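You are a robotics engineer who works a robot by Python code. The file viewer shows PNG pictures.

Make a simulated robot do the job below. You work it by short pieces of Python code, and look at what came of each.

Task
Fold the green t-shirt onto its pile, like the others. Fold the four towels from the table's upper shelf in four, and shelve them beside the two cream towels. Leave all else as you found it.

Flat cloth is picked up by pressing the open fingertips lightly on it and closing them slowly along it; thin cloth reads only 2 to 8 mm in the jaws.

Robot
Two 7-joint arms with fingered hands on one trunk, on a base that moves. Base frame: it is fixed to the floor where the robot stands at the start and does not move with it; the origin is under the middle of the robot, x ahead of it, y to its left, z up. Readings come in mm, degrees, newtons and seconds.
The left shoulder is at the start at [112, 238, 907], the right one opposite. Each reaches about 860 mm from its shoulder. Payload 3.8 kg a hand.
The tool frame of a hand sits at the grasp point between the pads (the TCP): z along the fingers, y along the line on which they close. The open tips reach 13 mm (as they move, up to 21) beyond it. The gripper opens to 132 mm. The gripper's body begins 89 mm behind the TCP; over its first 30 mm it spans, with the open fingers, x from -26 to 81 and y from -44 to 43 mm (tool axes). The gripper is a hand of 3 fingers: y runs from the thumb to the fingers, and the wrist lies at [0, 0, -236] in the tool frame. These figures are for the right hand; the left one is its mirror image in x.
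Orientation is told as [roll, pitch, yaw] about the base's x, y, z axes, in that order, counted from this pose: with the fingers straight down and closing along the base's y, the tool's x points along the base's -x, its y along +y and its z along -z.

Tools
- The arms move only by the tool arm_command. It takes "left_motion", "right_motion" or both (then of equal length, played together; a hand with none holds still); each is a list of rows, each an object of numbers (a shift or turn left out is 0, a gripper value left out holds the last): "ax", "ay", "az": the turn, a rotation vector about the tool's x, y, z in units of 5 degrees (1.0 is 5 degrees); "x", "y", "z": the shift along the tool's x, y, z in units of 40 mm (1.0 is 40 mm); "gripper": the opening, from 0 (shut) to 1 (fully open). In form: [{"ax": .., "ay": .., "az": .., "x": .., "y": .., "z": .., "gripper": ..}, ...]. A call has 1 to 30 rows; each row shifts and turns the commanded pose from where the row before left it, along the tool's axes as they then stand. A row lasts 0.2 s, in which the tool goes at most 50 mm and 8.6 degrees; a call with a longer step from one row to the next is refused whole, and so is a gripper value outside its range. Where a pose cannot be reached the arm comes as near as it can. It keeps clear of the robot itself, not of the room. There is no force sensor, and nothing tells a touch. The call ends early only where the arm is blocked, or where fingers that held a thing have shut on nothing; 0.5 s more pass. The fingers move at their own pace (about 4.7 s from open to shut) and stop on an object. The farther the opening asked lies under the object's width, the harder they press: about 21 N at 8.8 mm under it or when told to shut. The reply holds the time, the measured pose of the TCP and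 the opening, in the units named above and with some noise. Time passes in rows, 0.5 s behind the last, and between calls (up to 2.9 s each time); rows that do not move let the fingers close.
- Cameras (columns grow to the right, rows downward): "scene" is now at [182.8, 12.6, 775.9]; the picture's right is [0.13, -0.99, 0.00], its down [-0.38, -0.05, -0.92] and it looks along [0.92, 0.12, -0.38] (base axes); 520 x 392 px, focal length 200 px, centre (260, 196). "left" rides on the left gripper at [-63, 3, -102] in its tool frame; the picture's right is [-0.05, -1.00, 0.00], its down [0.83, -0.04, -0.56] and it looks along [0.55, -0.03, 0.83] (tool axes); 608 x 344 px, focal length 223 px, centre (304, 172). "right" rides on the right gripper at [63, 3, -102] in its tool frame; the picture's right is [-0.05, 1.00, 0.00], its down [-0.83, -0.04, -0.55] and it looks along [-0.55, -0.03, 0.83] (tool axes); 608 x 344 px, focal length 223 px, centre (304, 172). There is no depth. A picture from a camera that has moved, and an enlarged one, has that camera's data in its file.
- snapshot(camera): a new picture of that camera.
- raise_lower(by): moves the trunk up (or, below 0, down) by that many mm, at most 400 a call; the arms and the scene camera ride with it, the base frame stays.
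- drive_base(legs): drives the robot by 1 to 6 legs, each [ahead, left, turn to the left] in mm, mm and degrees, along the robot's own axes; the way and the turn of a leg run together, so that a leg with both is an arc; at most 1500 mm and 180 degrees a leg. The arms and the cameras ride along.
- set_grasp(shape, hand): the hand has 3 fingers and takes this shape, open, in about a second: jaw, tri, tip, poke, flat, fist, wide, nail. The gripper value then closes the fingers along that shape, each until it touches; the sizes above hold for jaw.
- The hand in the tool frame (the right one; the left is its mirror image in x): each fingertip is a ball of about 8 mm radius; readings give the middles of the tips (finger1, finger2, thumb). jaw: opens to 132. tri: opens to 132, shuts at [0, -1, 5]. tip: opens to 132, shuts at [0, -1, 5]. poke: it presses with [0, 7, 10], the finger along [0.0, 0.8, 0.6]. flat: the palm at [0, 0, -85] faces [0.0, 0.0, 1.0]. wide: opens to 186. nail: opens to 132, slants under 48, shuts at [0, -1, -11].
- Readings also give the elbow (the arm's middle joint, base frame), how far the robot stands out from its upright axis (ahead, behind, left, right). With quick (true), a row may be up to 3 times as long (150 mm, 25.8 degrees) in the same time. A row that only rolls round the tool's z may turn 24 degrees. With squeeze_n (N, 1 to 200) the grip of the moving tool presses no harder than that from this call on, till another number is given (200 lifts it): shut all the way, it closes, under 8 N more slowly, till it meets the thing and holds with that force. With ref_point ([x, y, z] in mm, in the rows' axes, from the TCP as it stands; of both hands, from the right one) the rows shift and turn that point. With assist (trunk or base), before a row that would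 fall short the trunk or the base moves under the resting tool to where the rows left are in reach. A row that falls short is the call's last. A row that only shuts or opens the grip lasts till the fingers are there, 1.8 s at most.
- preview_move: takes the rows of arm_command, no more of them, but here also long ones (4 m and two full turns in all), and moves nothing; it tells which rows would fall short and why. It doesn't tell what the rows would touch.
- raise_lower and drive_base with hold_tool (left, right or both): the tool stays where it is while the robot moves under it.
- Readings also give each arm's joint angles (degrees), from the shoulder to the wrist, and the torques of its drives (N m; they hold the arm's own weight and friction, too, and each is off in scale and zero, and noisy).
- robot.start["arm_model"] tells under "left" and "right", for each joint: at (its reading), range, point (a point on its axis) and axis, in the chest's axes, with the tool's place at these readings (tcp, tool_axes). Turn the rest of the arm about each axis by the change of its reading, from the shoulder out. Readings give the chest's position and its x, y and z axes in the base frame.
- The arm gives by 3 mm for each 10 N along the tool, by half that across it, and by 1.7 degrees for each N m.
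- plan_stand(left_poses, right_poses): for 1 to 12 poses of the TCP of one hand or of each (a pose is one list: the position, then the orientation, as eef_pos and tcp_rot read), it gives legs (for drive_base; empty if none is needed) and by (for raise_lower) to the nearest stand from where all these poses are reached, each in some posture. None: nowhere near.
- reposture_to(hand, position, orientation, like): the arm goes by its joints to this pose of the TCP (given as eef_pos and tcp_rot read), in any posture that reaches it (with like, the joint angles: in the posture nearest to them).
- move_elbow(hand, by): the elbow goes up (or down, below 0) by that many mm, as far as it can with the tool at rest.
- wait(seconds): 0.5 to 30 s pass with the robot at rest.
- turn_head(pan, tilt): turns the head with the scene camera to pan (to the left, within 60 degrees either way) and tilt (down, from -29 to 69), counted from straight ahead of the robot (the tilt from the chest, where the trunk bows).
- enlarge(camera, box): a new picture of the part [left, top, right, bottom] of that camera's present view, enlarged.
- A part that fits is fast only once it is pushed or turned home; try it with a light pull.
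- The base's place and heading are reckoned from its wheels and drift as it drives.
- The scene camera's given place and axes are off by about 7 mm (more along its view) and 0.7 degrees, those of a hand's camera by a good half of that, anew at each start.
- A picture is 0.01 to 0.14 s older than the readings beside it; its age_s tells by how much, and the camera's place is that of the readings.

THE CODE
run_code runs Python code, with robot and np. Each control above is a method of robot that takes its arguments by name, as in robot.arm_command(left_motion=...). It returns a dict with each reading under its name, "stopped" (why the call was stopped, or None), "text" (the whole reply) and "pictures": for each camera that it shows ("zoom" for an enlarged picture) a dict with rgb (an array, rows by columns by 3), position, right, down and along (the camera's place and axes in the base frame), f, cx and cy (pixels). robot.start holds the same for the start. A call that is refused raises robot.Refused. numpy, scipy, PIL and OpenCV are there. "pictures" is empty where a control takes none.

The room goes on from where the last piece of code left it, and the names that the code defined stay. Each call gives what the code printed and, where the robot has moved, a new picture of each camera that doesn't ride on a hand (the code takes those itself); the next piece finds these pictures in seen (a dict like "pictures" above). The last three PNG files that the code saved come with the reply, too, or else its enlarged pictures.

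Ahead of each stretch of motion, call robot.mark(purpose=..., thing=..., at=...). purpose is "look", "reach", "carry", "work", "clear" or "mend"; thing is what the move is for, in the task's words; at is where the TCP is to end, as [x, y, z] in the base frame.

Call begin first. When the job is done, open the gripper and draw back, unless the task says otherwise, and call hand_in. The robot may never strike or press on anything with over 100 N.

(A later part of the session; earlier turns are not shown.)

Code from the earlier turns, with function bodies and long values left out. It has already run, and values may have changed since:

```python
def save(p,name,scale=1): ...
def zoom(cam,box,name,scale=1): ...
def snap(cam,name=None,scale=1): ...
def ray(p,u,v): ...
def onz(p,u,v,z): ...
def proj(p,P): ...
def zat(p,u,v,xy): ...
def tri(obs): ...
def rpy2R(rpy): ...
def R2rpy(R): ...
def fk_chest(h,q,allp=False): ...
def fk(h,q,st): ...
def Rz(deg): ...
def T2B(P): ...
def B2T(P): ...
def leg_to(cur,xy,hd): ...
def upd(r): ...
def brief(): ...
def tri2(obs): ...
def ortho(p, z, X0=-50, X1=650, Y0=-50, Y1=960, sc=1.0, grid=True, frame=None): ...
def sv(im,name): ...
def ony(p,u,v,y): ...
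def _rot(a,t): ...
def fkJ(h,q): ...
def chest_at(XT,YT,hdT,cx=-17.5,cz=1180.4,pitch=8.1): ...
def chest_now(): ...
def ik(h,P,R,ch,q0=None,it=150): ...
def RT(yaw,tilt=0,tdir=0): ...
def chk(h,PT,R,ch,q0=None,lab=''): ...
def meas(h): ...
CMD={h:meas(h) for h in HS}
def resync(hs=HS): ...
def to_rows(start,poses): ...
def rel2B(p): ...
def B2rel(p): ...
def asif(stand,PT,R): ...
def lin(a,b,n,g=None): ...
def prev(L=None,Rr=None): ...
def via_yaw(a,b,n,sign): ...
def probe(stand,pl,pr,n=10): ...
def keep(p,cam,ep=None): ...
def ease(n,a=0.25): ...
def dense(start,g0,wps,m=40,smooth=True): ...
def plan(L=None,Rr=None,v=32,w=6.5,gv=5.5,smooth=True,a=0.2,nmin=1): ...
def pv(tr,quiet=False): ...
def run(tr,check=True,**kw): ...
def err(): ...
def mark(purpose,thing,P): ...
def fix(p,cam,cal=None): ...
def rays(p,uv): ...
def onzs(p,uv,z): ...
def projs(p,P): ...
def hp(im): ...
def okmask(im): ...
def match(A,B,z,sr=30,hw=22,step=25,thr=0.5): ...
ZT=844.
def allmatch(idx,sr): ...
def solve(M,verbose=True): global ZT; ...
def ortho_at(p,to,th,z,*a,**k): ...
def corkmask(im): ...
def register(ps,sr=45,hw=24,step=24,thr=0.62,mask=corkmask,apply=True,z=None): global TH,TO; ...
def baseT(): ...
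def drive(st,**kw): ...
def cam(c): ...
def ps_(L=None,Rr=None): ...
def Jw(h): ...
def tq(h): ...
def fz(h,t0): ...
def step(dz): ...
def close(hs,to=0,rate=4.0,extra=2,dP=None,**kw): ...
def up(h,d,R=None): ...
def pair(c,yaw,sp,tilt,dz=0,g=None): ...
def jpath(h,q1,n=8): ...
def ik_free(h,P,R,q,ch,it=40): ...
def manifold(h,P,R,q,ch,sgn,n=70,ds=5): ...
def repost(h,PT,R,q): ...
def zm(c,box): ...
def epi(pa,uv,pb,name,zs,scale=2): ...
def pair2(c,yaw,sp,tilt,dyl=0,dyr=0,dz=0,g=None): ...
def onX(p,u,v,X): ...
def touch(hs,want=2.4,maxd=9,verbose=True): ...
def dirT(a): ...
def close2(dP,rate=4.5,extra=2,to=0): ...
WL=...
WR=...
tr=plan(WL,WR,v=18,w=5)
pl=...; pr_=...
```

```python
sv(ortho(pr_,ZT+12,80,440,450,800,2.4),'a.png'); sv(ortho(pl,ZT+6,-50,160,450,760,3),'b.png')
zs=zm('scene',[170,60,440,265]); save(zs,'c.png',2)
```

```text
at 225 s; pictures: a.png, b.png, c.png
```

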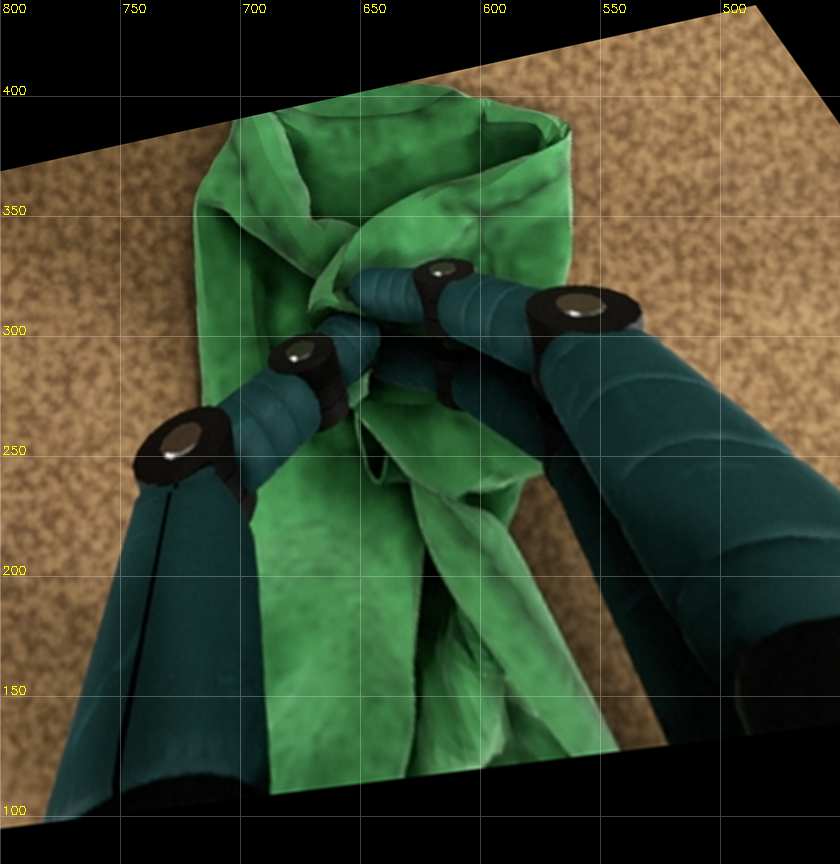

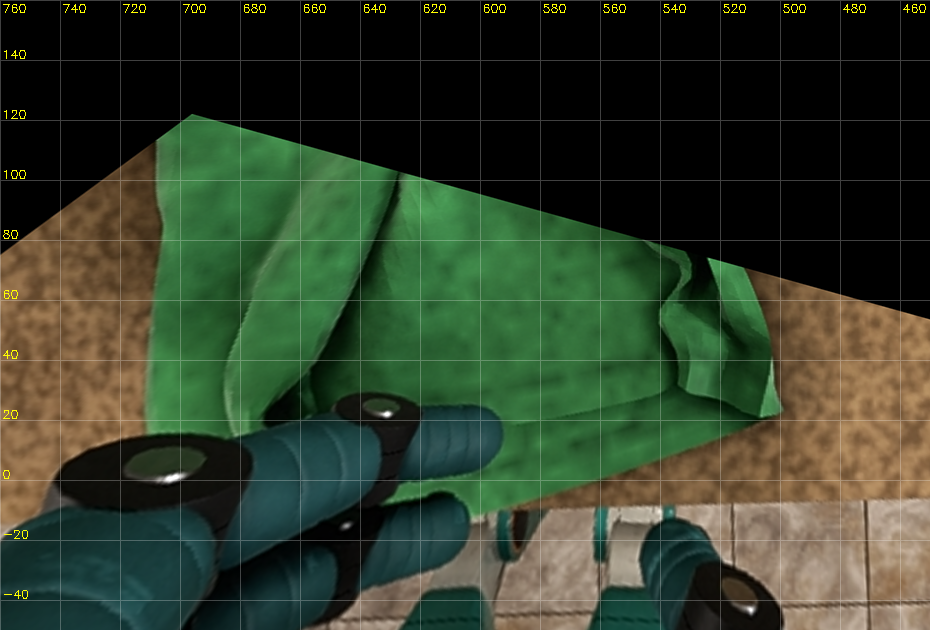

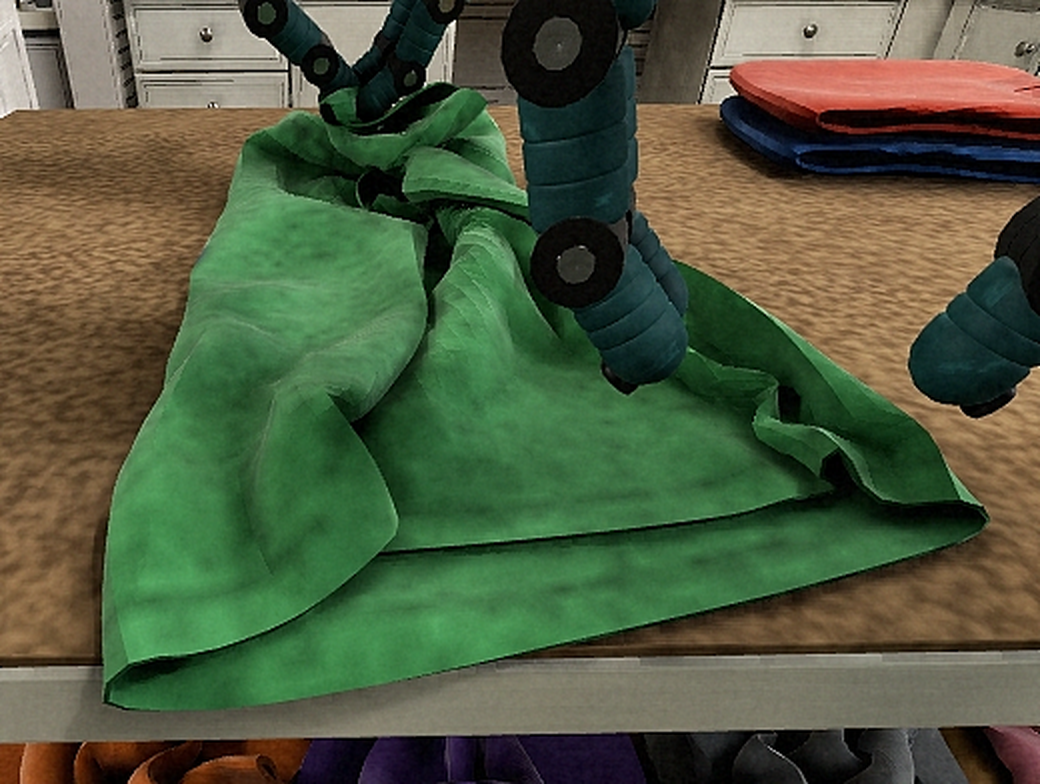

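```python
mark('mend','green t-shirt',T2B([295,415,885]))
WL=[(T2B([60,640,935]),RT(-45),36),(T2B([190,690,925]),RT(-85),34),(T2B([215,692,866]),RT(-90),34)]
WR=[(T2B([308,610,925]),RT(-155,12,0),None),(T2B([303,540,930]),RT(-140,5,0),None),(T2B([298,490,905]),RT(-130),None)]
tr=plan(WL,WR,v=22,w=7)
if pv(tr):
    r=run(tr); touch(['left'],want=1.6,maxd=12); err()
    tr=plan(None,[(T2B([292,418,880]),RT(-120),None)],v=12)
    r=run(tr); err()
    pr_,ps=cam('right'),zm('scene',[170,60,440,265]); save(pr_,'a.png',1.7); save(ps,'b.png',2); sv(ortho(ps,ZT+6,-50,440,380,780,2),'c.png')
```

```text
preview 17 rows ok
touch {'left': (np.float64(854.8), 855.7)}
left T [215.5 693.4 855.7] meas-cmd [0.5 1.4 0.9] [ 0.1 -0.  -0. ] w 34.7 q [ 123.   39. -107.   85.  110.  -65.   63.]
right T [298.  489.9 903.7] meas-cmd [ 0.  -0.1 -1.3] [ 0.  -0.4 -0.5] w 2.7 q [106.  48. -77.  68.  94. -88.  84.]
left T [215.4 693.2 855.7] meas-cmd [0.4 1.2 0.9] [-0.  -0.1 -0. ] w 36.4 q [ 123.   40. -107.   85.  110.  -65.   64.]
right T [291.6 418.  878.5] meas-cmd [-0.4  0.  -1.5] [ 0.1 -0.5 -0.5] w 2.7 q [102.  56. -78.  72.  94. -84.  69.]
at 234 s; pictures: scene, a.png, b.png, c.png
```

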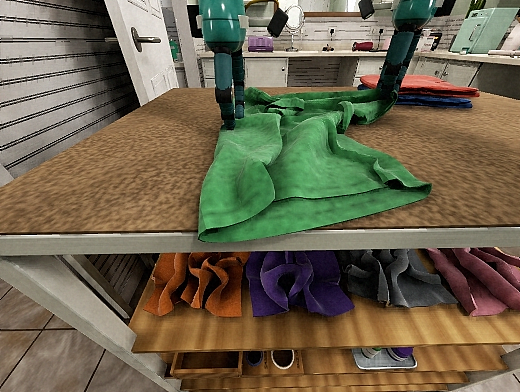

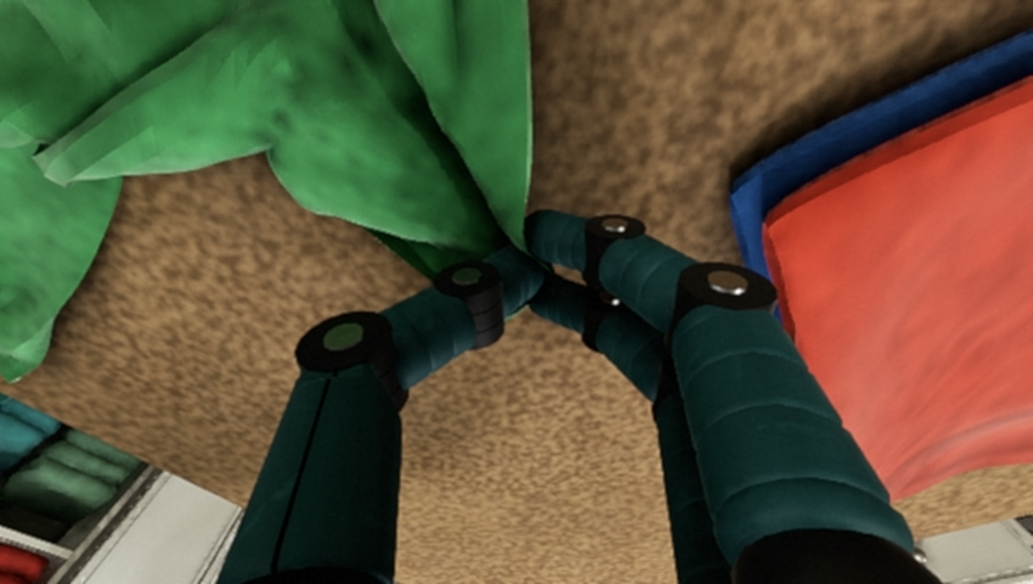

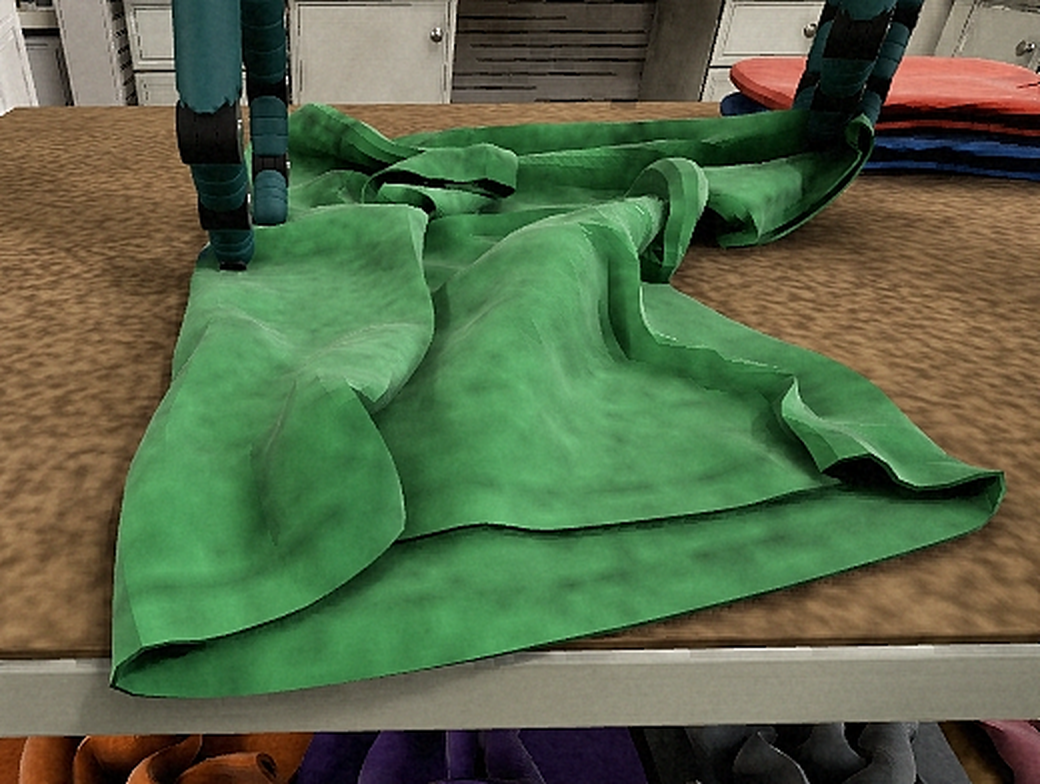

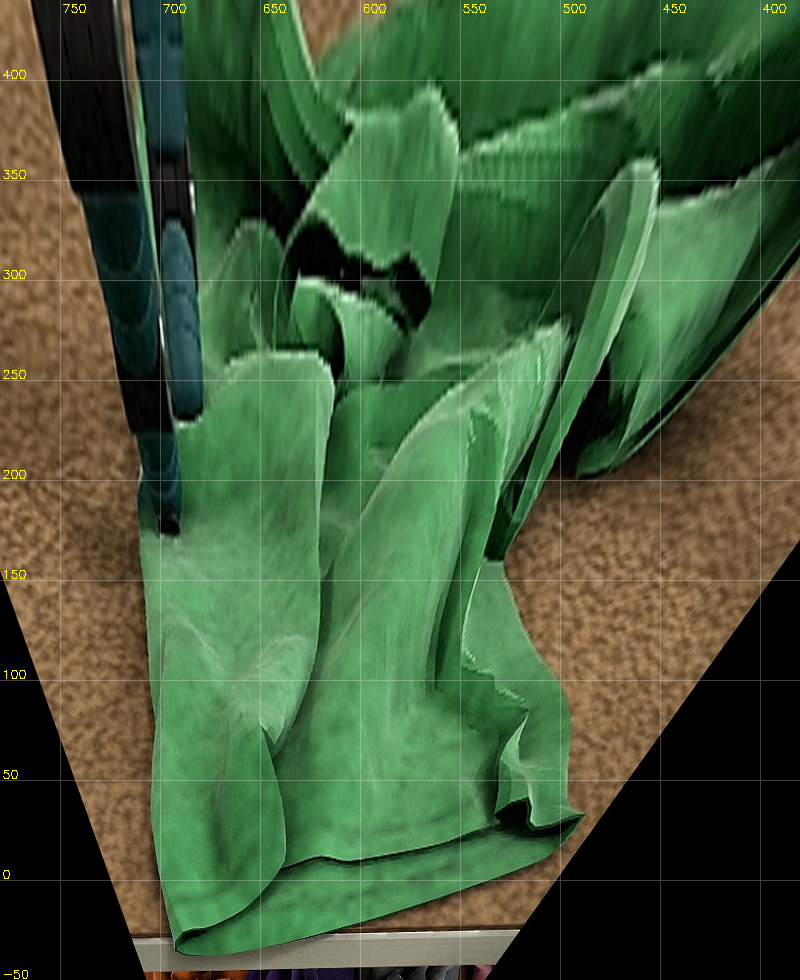

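```python
mark('mend','green t-shirt',T2B([50,525,900]))
WL=[(T2B([210,690,905]),RT(-95),34),(T2B([120,600,935]),RT(-140),30),(T2B([48,525,915]),RT(-185),28)]
tr=plan(WL,None,v=28,w=8)
if pv(tr):
    r=run(tr); err()
    pl=cam('left'); save(pl,'a.png',1.7); zl1=zm('left',[190,20,420,200]); save(zl1,'b.png',1.7); sv(ortho(pl,ZT+8,0,260,440,660,3.6),'c.png')
```

```text
preview 15 rows ok
left T [ 48.8 526.2 913.5] meas-cmd [ 0.8  1.2 -1.5] [ 0.5 -0.  -0. ] w 29.2 q [129.  21. -90.  95. 107. -74.   3.]
right T [291.5 418.1 878.6] meas-cmd [-0.5  0.1 -1.4] [ 0.  -0.4 -0.5] w 2.7 q [102.  56. -78.  72.  94. -84.  69.]
at 238 s; pictures: scene, a.png, b.png, c.png
```

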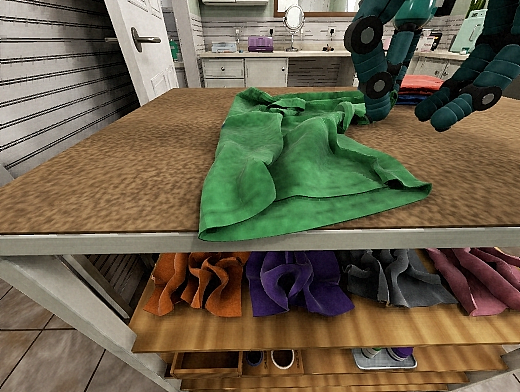

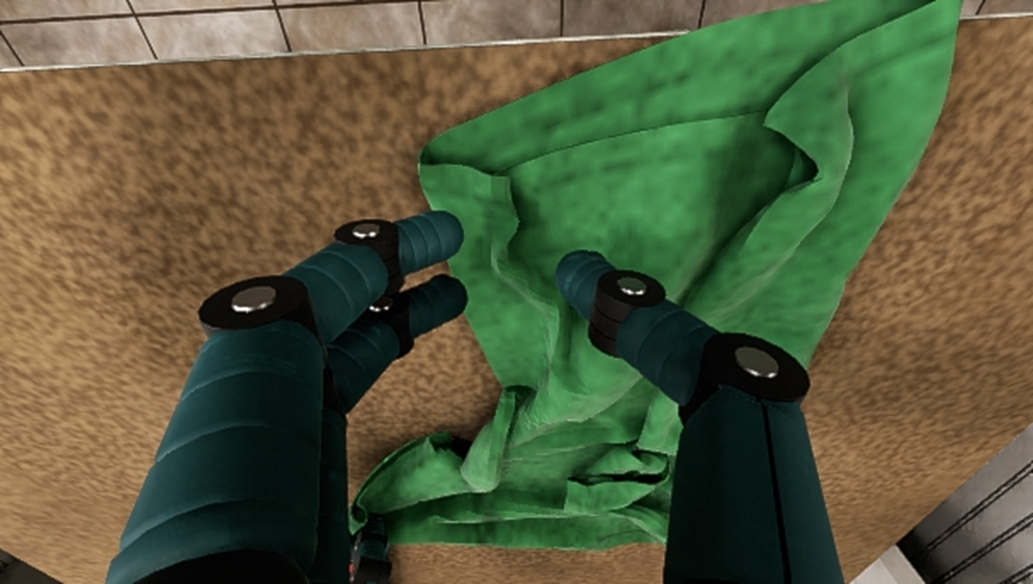

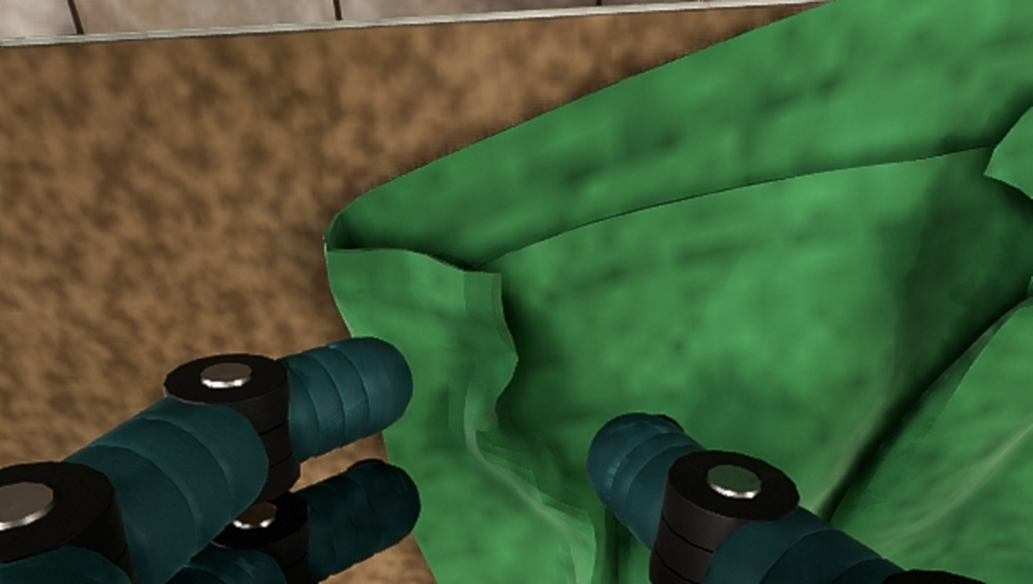

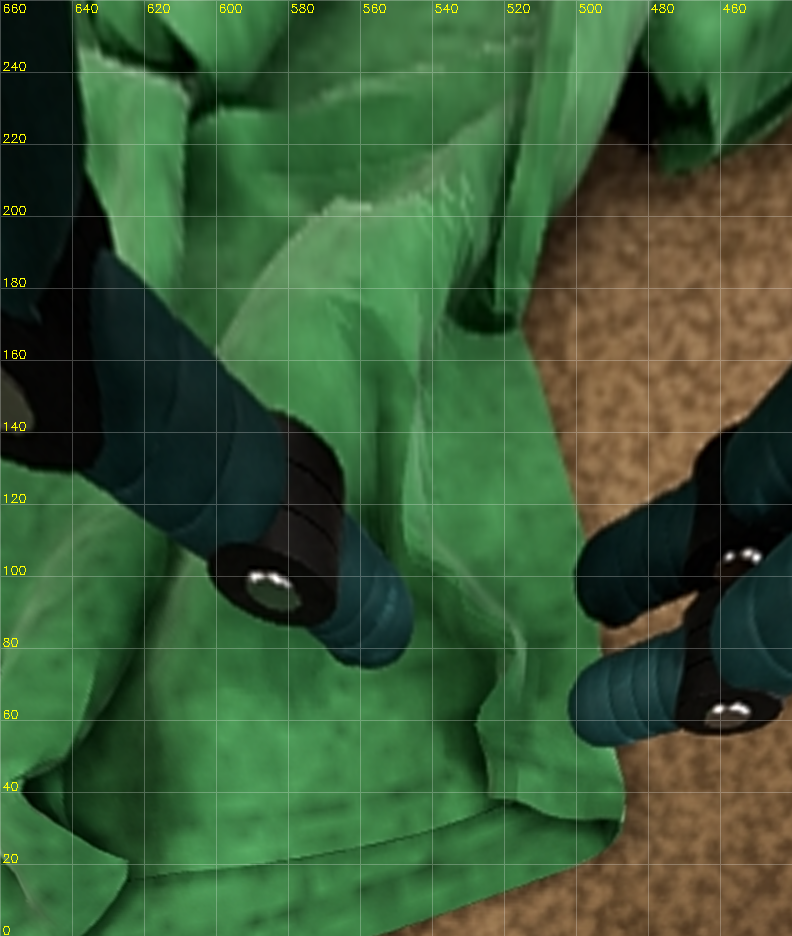

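```python
tr=plan([(T2B([57,523,875]),RT(-180),30),(T2B([57,523,856]),RT(-180),30)],None,v=18)
r=run(tr); touch(['left'],want=1.5); err(); save(zm('left',[180,50,440,210]),'a.png',1.7)
r=close2({'left':11*dirT(-90)+[0,0,-1]},rate=4); err(); save(zm('left',[180,50,440,210]),'b.png',1.7); save(zm('scene',[300,100,480,236]),'c.png',2)
```

```text
touch {'left': (np.float64(852.4), 854.1)}
left T [ 57.5 524.  854.1] meas-cmd [0.5 1.  1.7] [ 0.1 -0.1  0.1] w 28.9 q [124.  18. -96.  93. 102. -68.   7.]
right T [291.3 418.3 878.5] meas-cmd [-0.7  0.3 -1.5] [ 0.  -0.4 -0.5] w 2.7 q [102.  56. -78.  72.  94. -84.  69.]
left T [ 57.5 513.9 852.1] meas-cmd [0.5 1.9 0.7] [ 0.3 -0.2  0.1] w 6.8 q [124.  16. -95.  90. 102. -69.   7.]
right T [291.4 418.4 878.6] meas-cmd [-0.6  0.4 -1.4] [ 0.  -0.4 -0.5] w 2.7 q [102.  56. -78.  72.  94. -84.  69.]
at 243 s; pictures: scene, a.png, b.png, c.png
```

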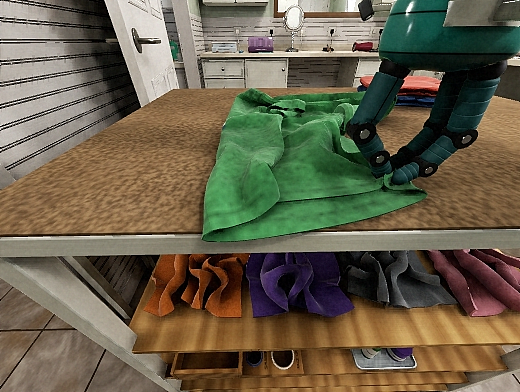

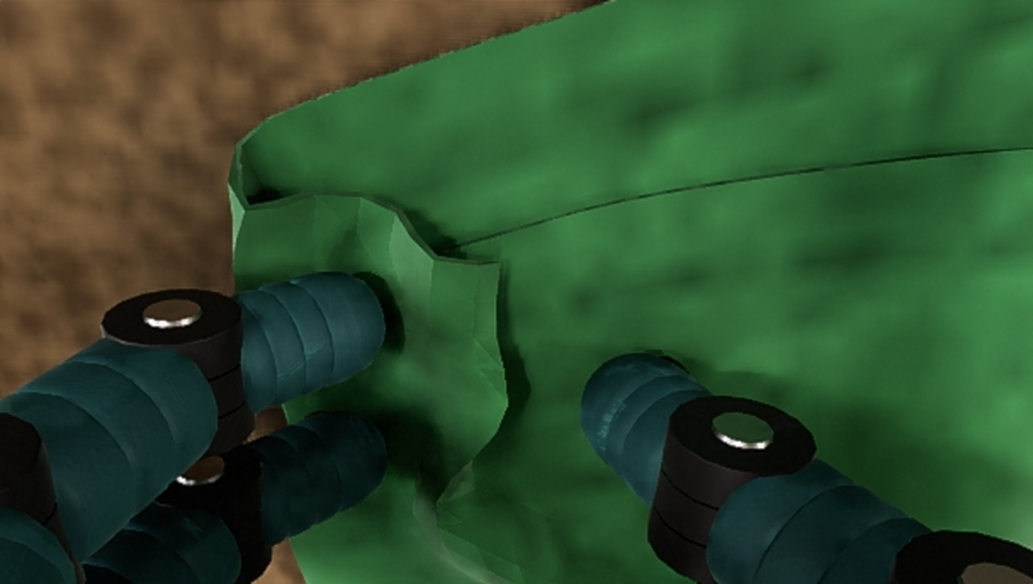

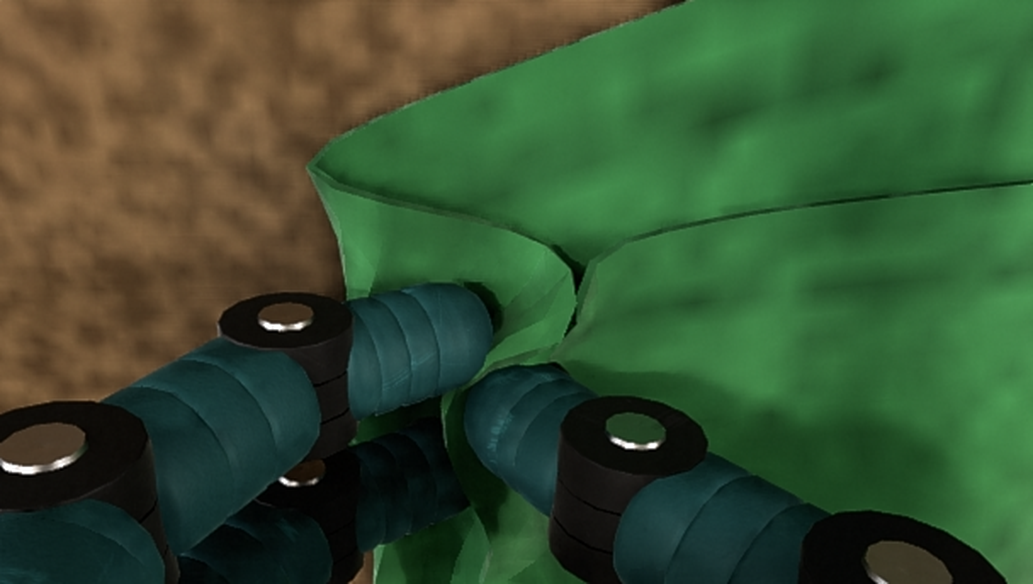

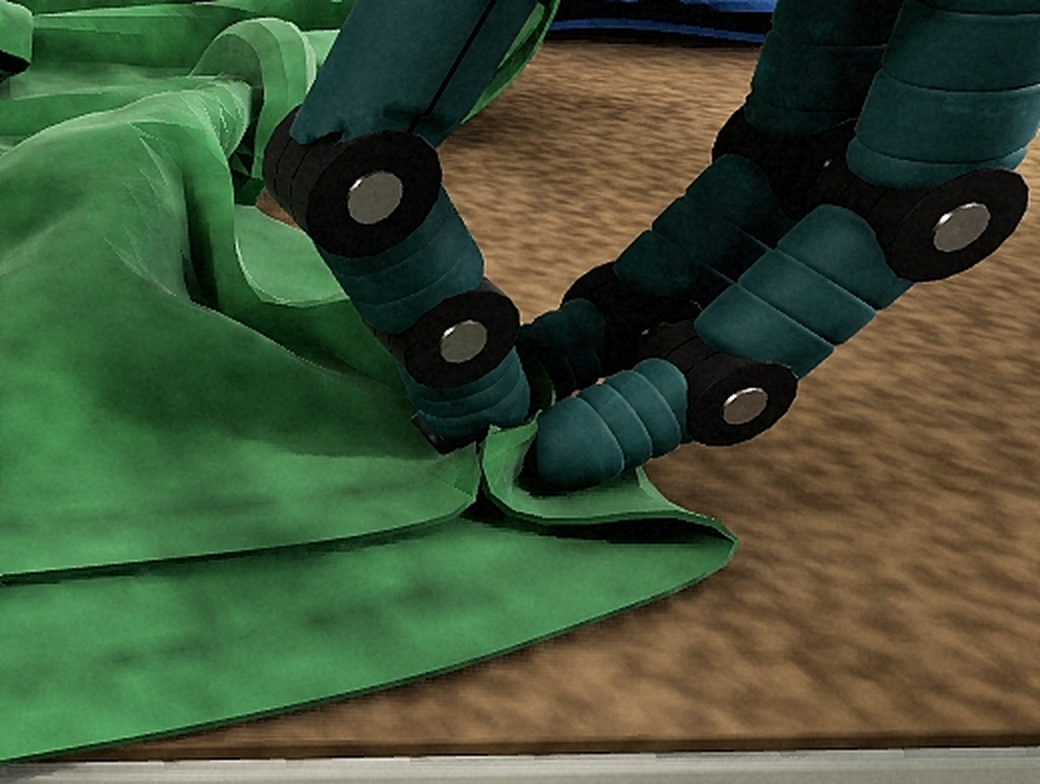

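```python
mark('mend','green t-shirt',T2B([-14,497,880]))
tr=plan([(T2B([45,510,882]),RT(-180),None),(T2B([-14,497,882]),RT(-180),None)],[(T2B([296,418,885]),RT(-120),None),(T2B([303,420,888]),RT(-120),None)],v=12)
if pv(tr):
    r=run(tr); err()
    pl=cam('left'); save(pl,'a.png',1.7); ps=zm('scene',[170,60,480,295]); save(ps,'b.png',2); sv(ortho(pl,ZT+8,-60,440,380,780,2),'c.png')
```

```text
preview 9 rows ok
left T [-13.5 498.6 880.9] meas-cmd [ 0.5  1.6 -1.1] [ 0.3 -0.2  0.1] w 6.8 q [130.  13. -92.  99. 104. -69.  19.]
right T [302.7 419.8 886.7] meas-cmd [-0.3 -0.2 -1.3] [ 0.  -0.4 -0.5] w 2.7 q [103.  54. -78.  68.  94. -85.  67.]
at 245 s; pictures: scene, a.png, b.png, c.png
```

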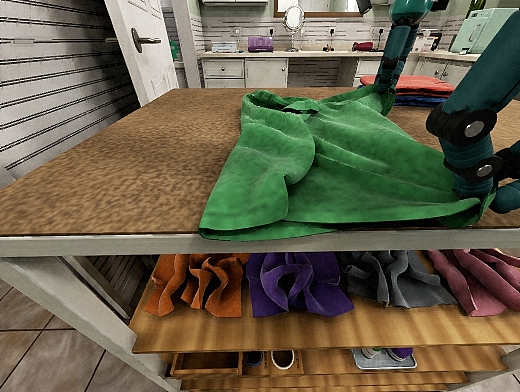

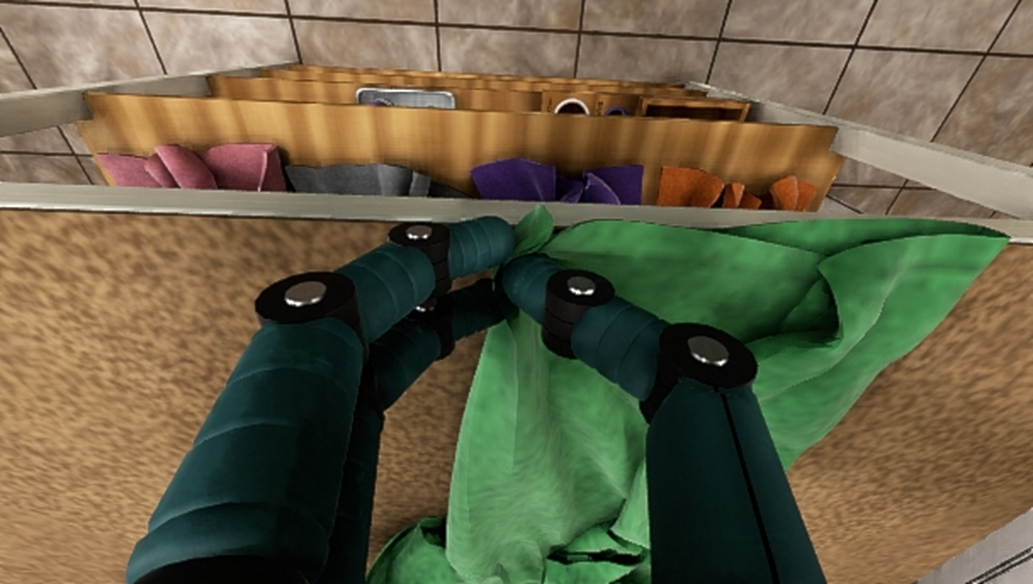

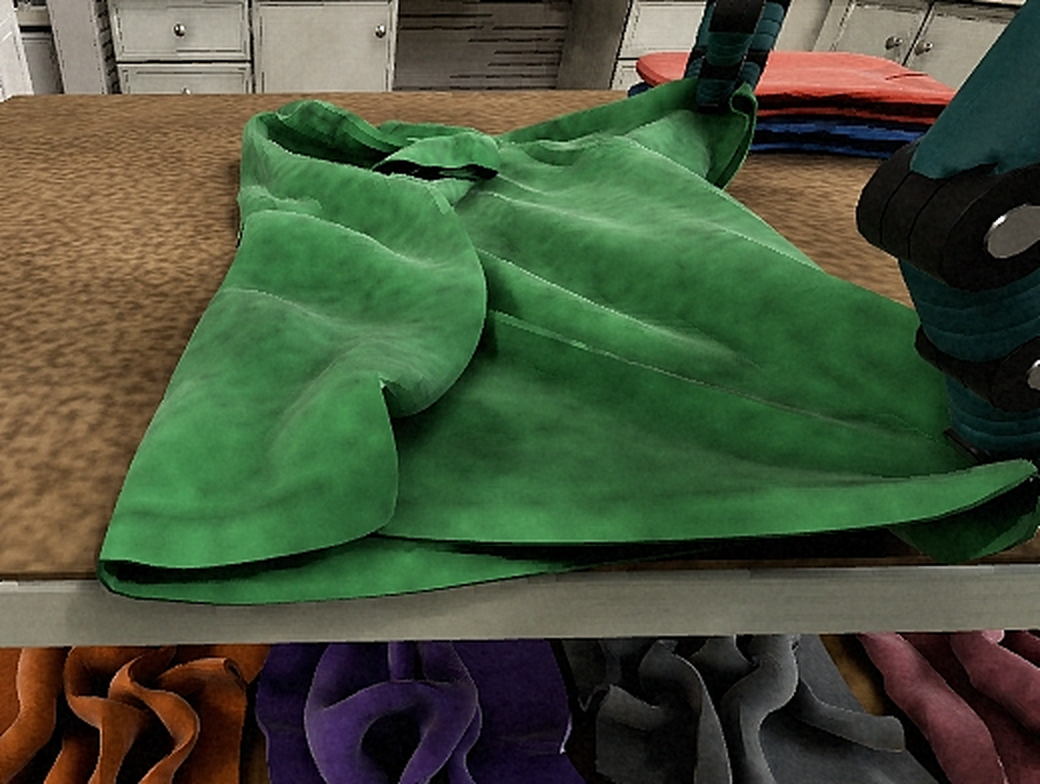

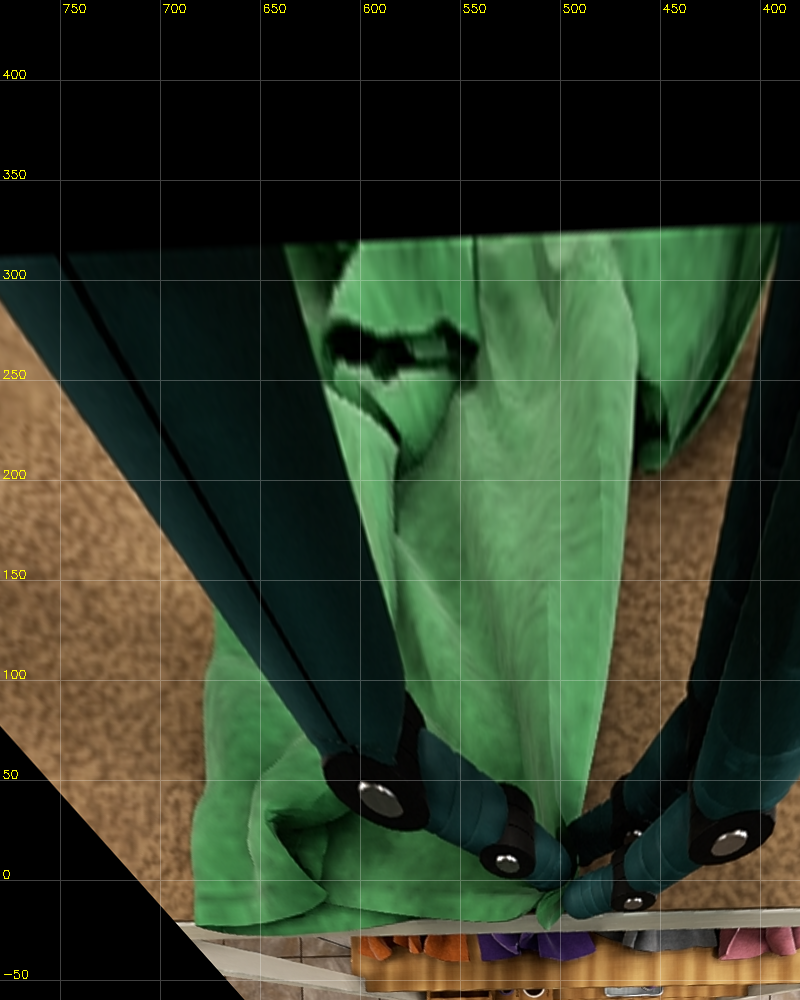

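```python
sv(ortho(ps,ZT+3,-60,440,380,780,2),'a.png'); pr_=cam('right'); save(pr_,'b.png',1.7); sv(ortho(pr_,ZT+8,100,440,350,620,3),'c.png')
```

```text
at 245 s; pictures: a.png, b.png, c.png
```

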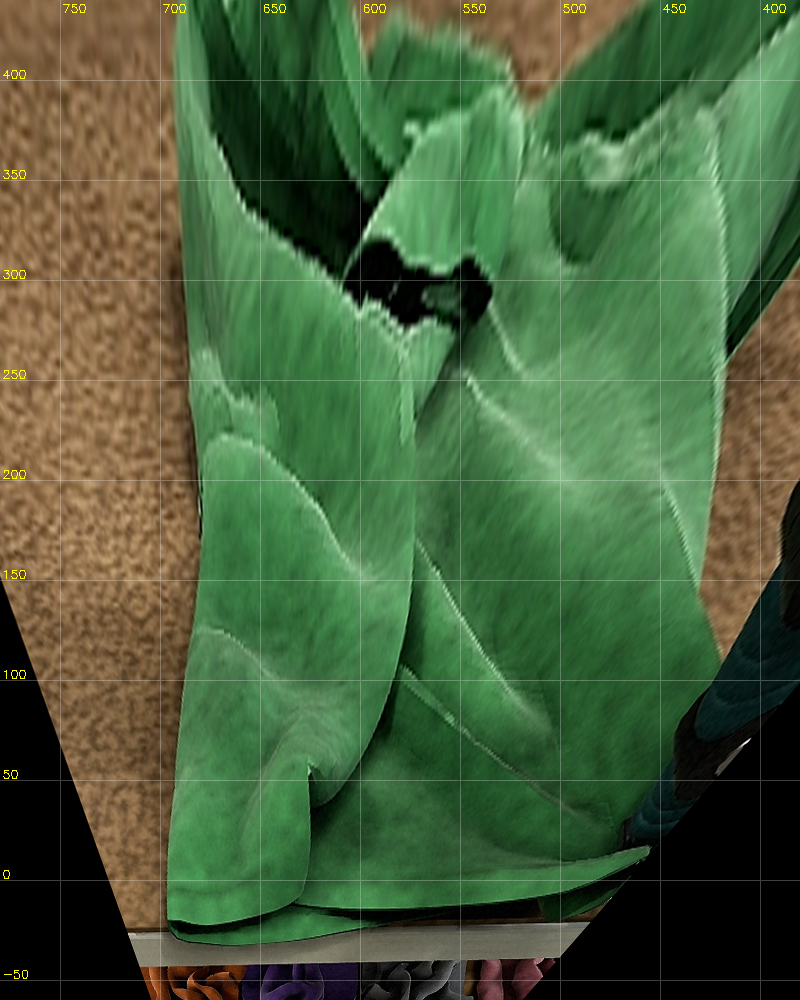

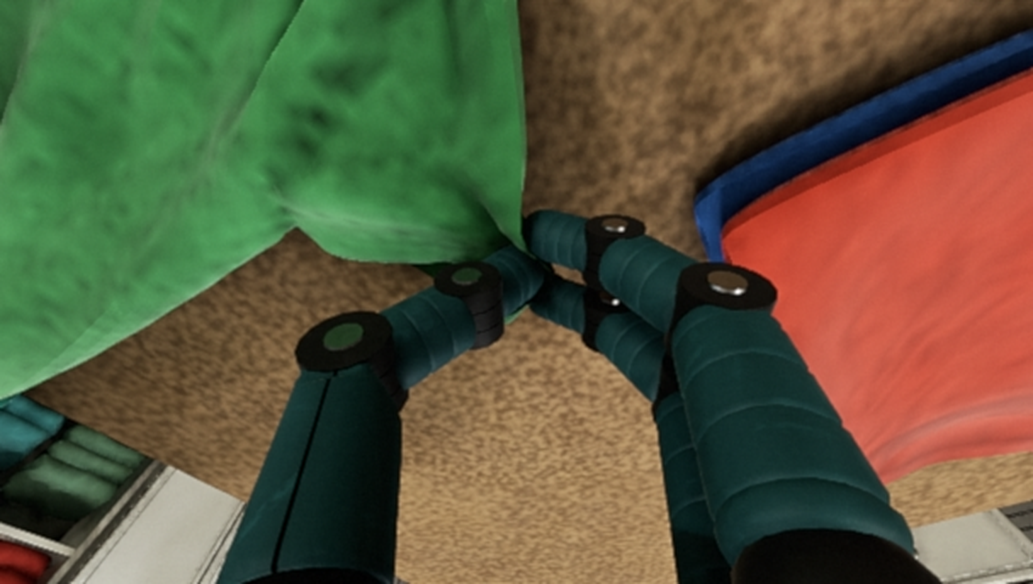

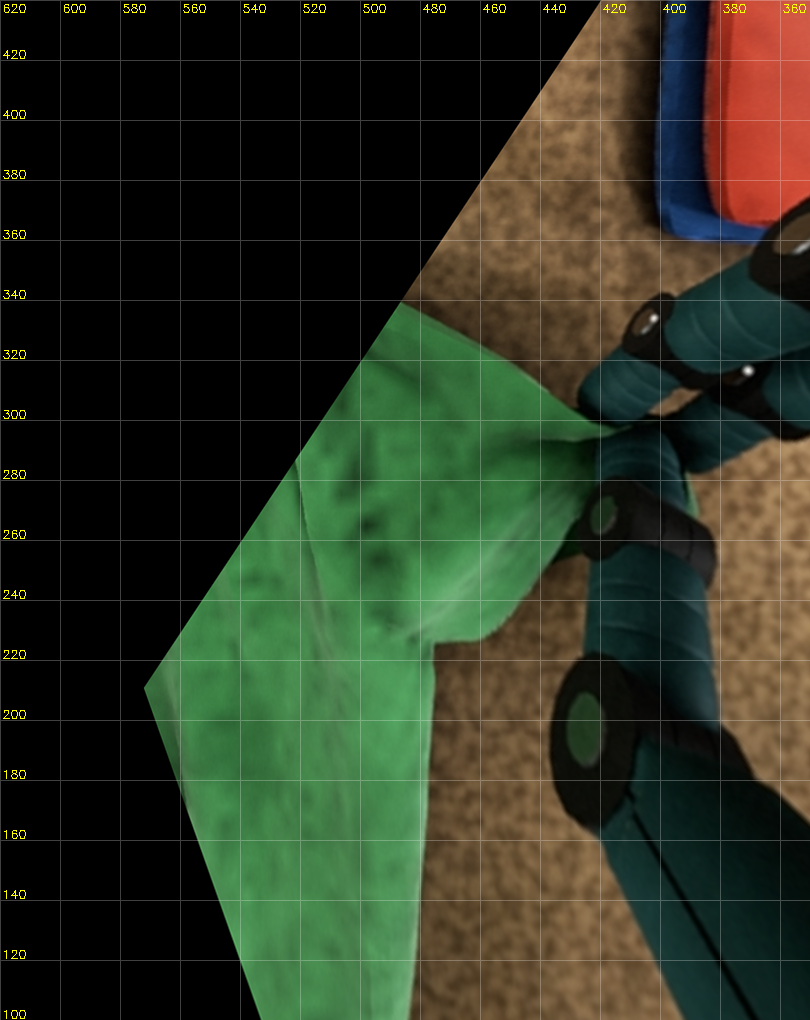

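```python
import inspect
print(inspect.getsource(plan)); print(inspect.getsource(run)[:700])
err(); print(baseT())
ps=cam('scene'); pl=cam('left'); pr=cam('right')
save(ps,'a.png',2); save(pl,'b.png',1.7); save(pr,'c.png',1.7)
```

```text
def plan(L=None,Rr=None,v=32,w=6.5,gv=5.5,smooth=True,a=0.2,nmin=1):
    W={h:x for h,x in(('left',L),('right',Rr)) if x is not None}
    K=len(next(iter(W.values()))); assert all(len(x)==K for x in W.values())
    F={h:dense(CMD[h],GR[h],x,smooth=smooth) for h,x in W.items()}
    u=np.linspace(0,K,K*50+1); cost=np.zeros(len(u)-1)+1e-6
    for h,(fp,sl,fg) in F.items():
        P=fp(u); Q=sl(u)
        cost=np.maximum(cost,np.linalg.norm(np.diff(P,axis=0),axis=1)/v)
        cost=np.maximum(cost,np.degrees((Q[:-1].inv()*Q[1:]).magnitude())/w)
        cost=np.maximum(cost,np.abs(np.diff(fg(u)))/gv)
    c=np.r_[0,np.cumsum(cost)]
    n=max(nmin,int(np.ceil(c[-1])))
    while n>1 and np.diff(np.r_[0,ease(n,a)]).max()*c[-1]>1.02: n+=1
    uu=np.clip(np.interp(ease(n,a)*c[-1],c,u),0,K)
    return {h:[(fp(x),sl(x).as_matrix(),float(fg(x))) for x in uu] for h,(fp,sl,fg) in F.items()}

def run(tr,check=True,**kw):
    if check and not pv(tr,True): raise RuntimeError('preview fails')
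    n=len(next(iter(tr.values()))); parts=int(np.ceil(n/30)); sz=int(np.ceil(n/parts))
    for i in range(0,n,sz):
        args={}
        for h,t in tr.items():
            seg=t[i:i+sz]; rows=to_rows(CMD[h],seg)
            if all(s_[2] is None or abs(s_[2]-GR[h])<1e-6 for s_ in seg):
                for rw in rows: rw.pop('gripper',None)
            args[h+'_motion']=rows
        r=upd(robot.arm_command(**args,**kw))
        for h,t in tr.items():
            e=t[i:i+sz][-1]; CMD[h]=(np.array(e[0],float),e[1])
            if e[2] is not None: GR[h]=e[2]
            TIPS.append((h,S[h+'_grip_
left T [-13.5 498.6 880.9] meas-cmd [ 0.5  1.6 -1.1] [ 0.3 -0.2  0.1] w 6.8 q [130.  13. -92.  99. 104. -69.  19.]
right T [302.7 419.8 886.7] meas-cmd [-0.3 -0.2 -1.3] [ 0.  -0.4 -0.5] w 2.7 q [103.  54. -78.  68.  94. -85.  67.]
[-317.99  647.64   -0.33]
at 245 s; pictures: a.png, b.png, c.png
```

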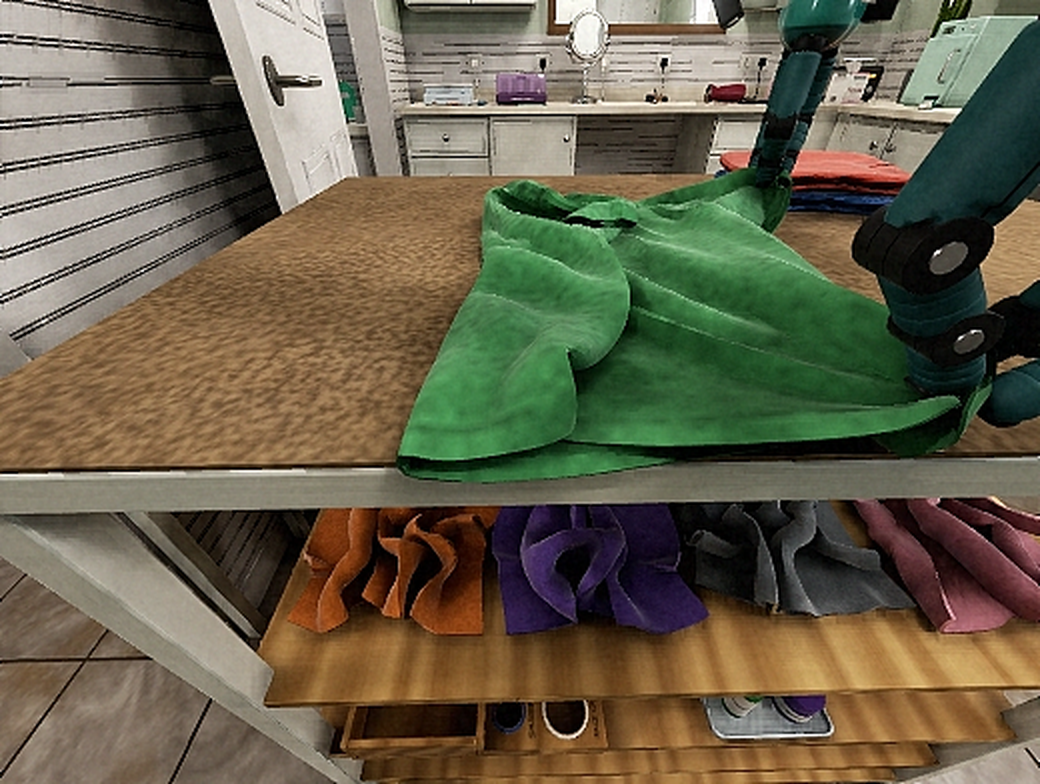

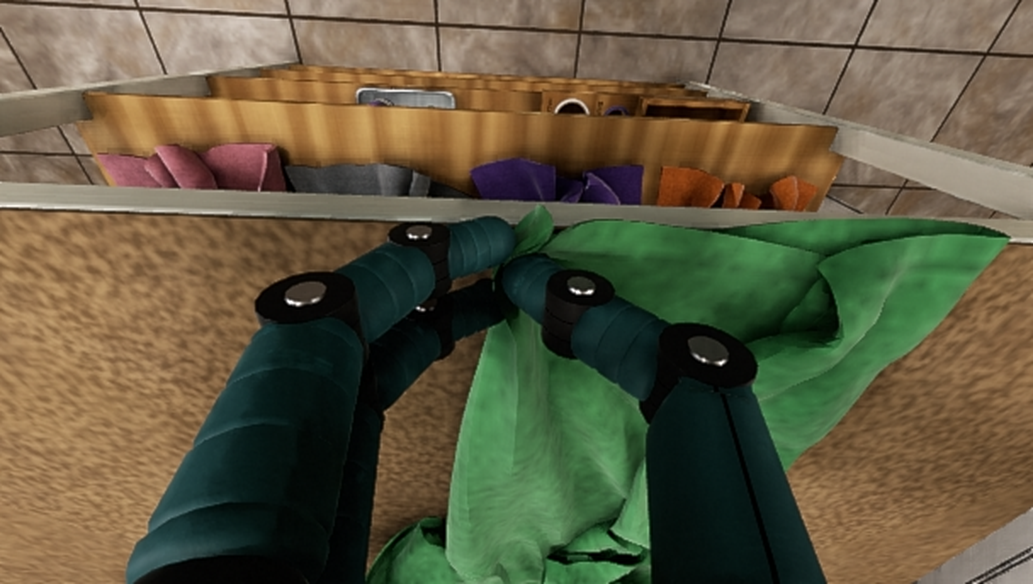

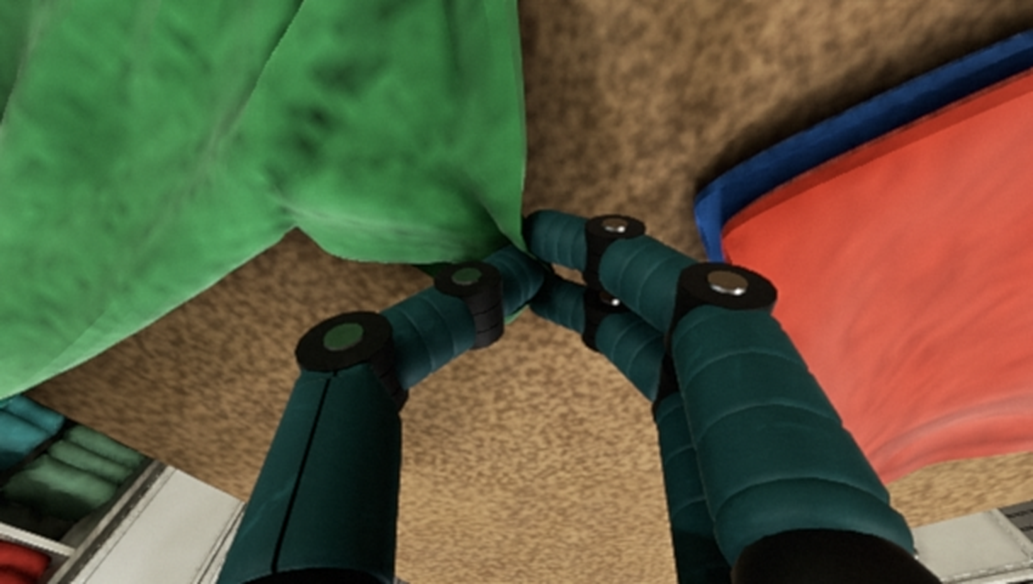

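```python
ims=[ortho(p,ZT+4,-60,460,330,760,1.4) for p in (ps,pl,pr)]
sv(np.hstack(ims),'a.png')
z=zm('scene',[180,70,420,250]); save(z,'b.png',1.5)
```

```text
at 245 s; pictures: a.png, b.png
```

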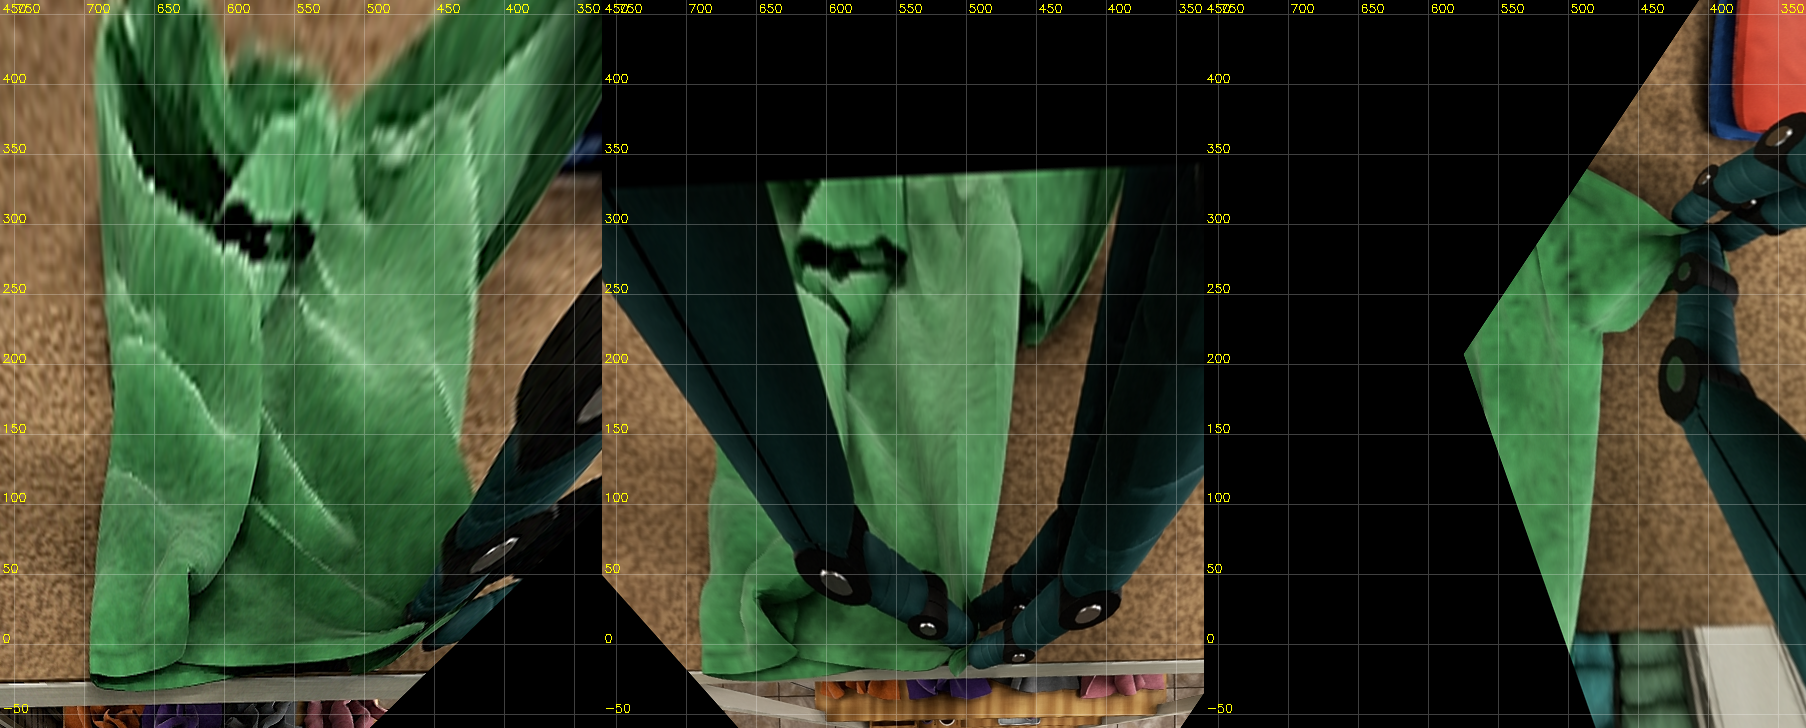

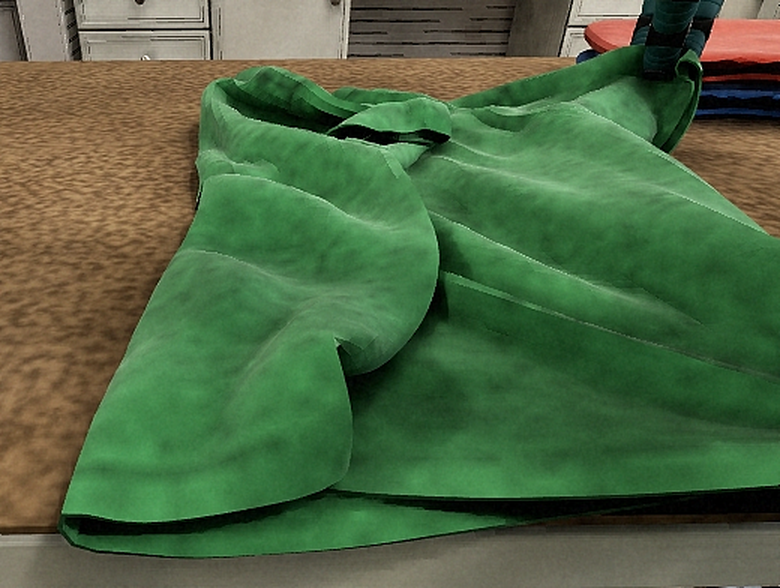

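```python
L=[(T2B([-14,503,888]),RT(-180,4,-90),None),(T2B([-14,520,893]),RT(-180,10,-90),None),(T2B([-13,542,888]),RT(-180,17,-90),None),(T2B([-12,560,876]),RT(-180,22,-90),None)]
Rr=[(T2B([304,455,920]),RT(-128,6,0),None),(T2B([305,515,940]),RT(-140,13,0),None),(T2B([305,572,925]),RT(-152,14,0),None),(T2B([305,605,893]),RT(-162,13,0),None)]
tr=plan(L,Rr,v=18,w=4)
pv(tr)
r=robot.preview_move(**{h+'_motion':to_rows(CMD[h],t) for h,t in tr.items()}); print(r['text'])
```

```text
preview 14 rows ok
every row is in reach
left fingertips at the last pose, as now bent (base frame): [[912.0, 642.0, 875.0], [935.0, 637.0, 875.0], [926.0, 652.0, 872.0]]
right fingertips at the last pose, as now bent (base frame): [[1258.0, 623.0, 891.0], [1235.0, 620.0, 885.0], [1244.0, 632.0, 890.0]]
at 245 s; pictures: scene
```

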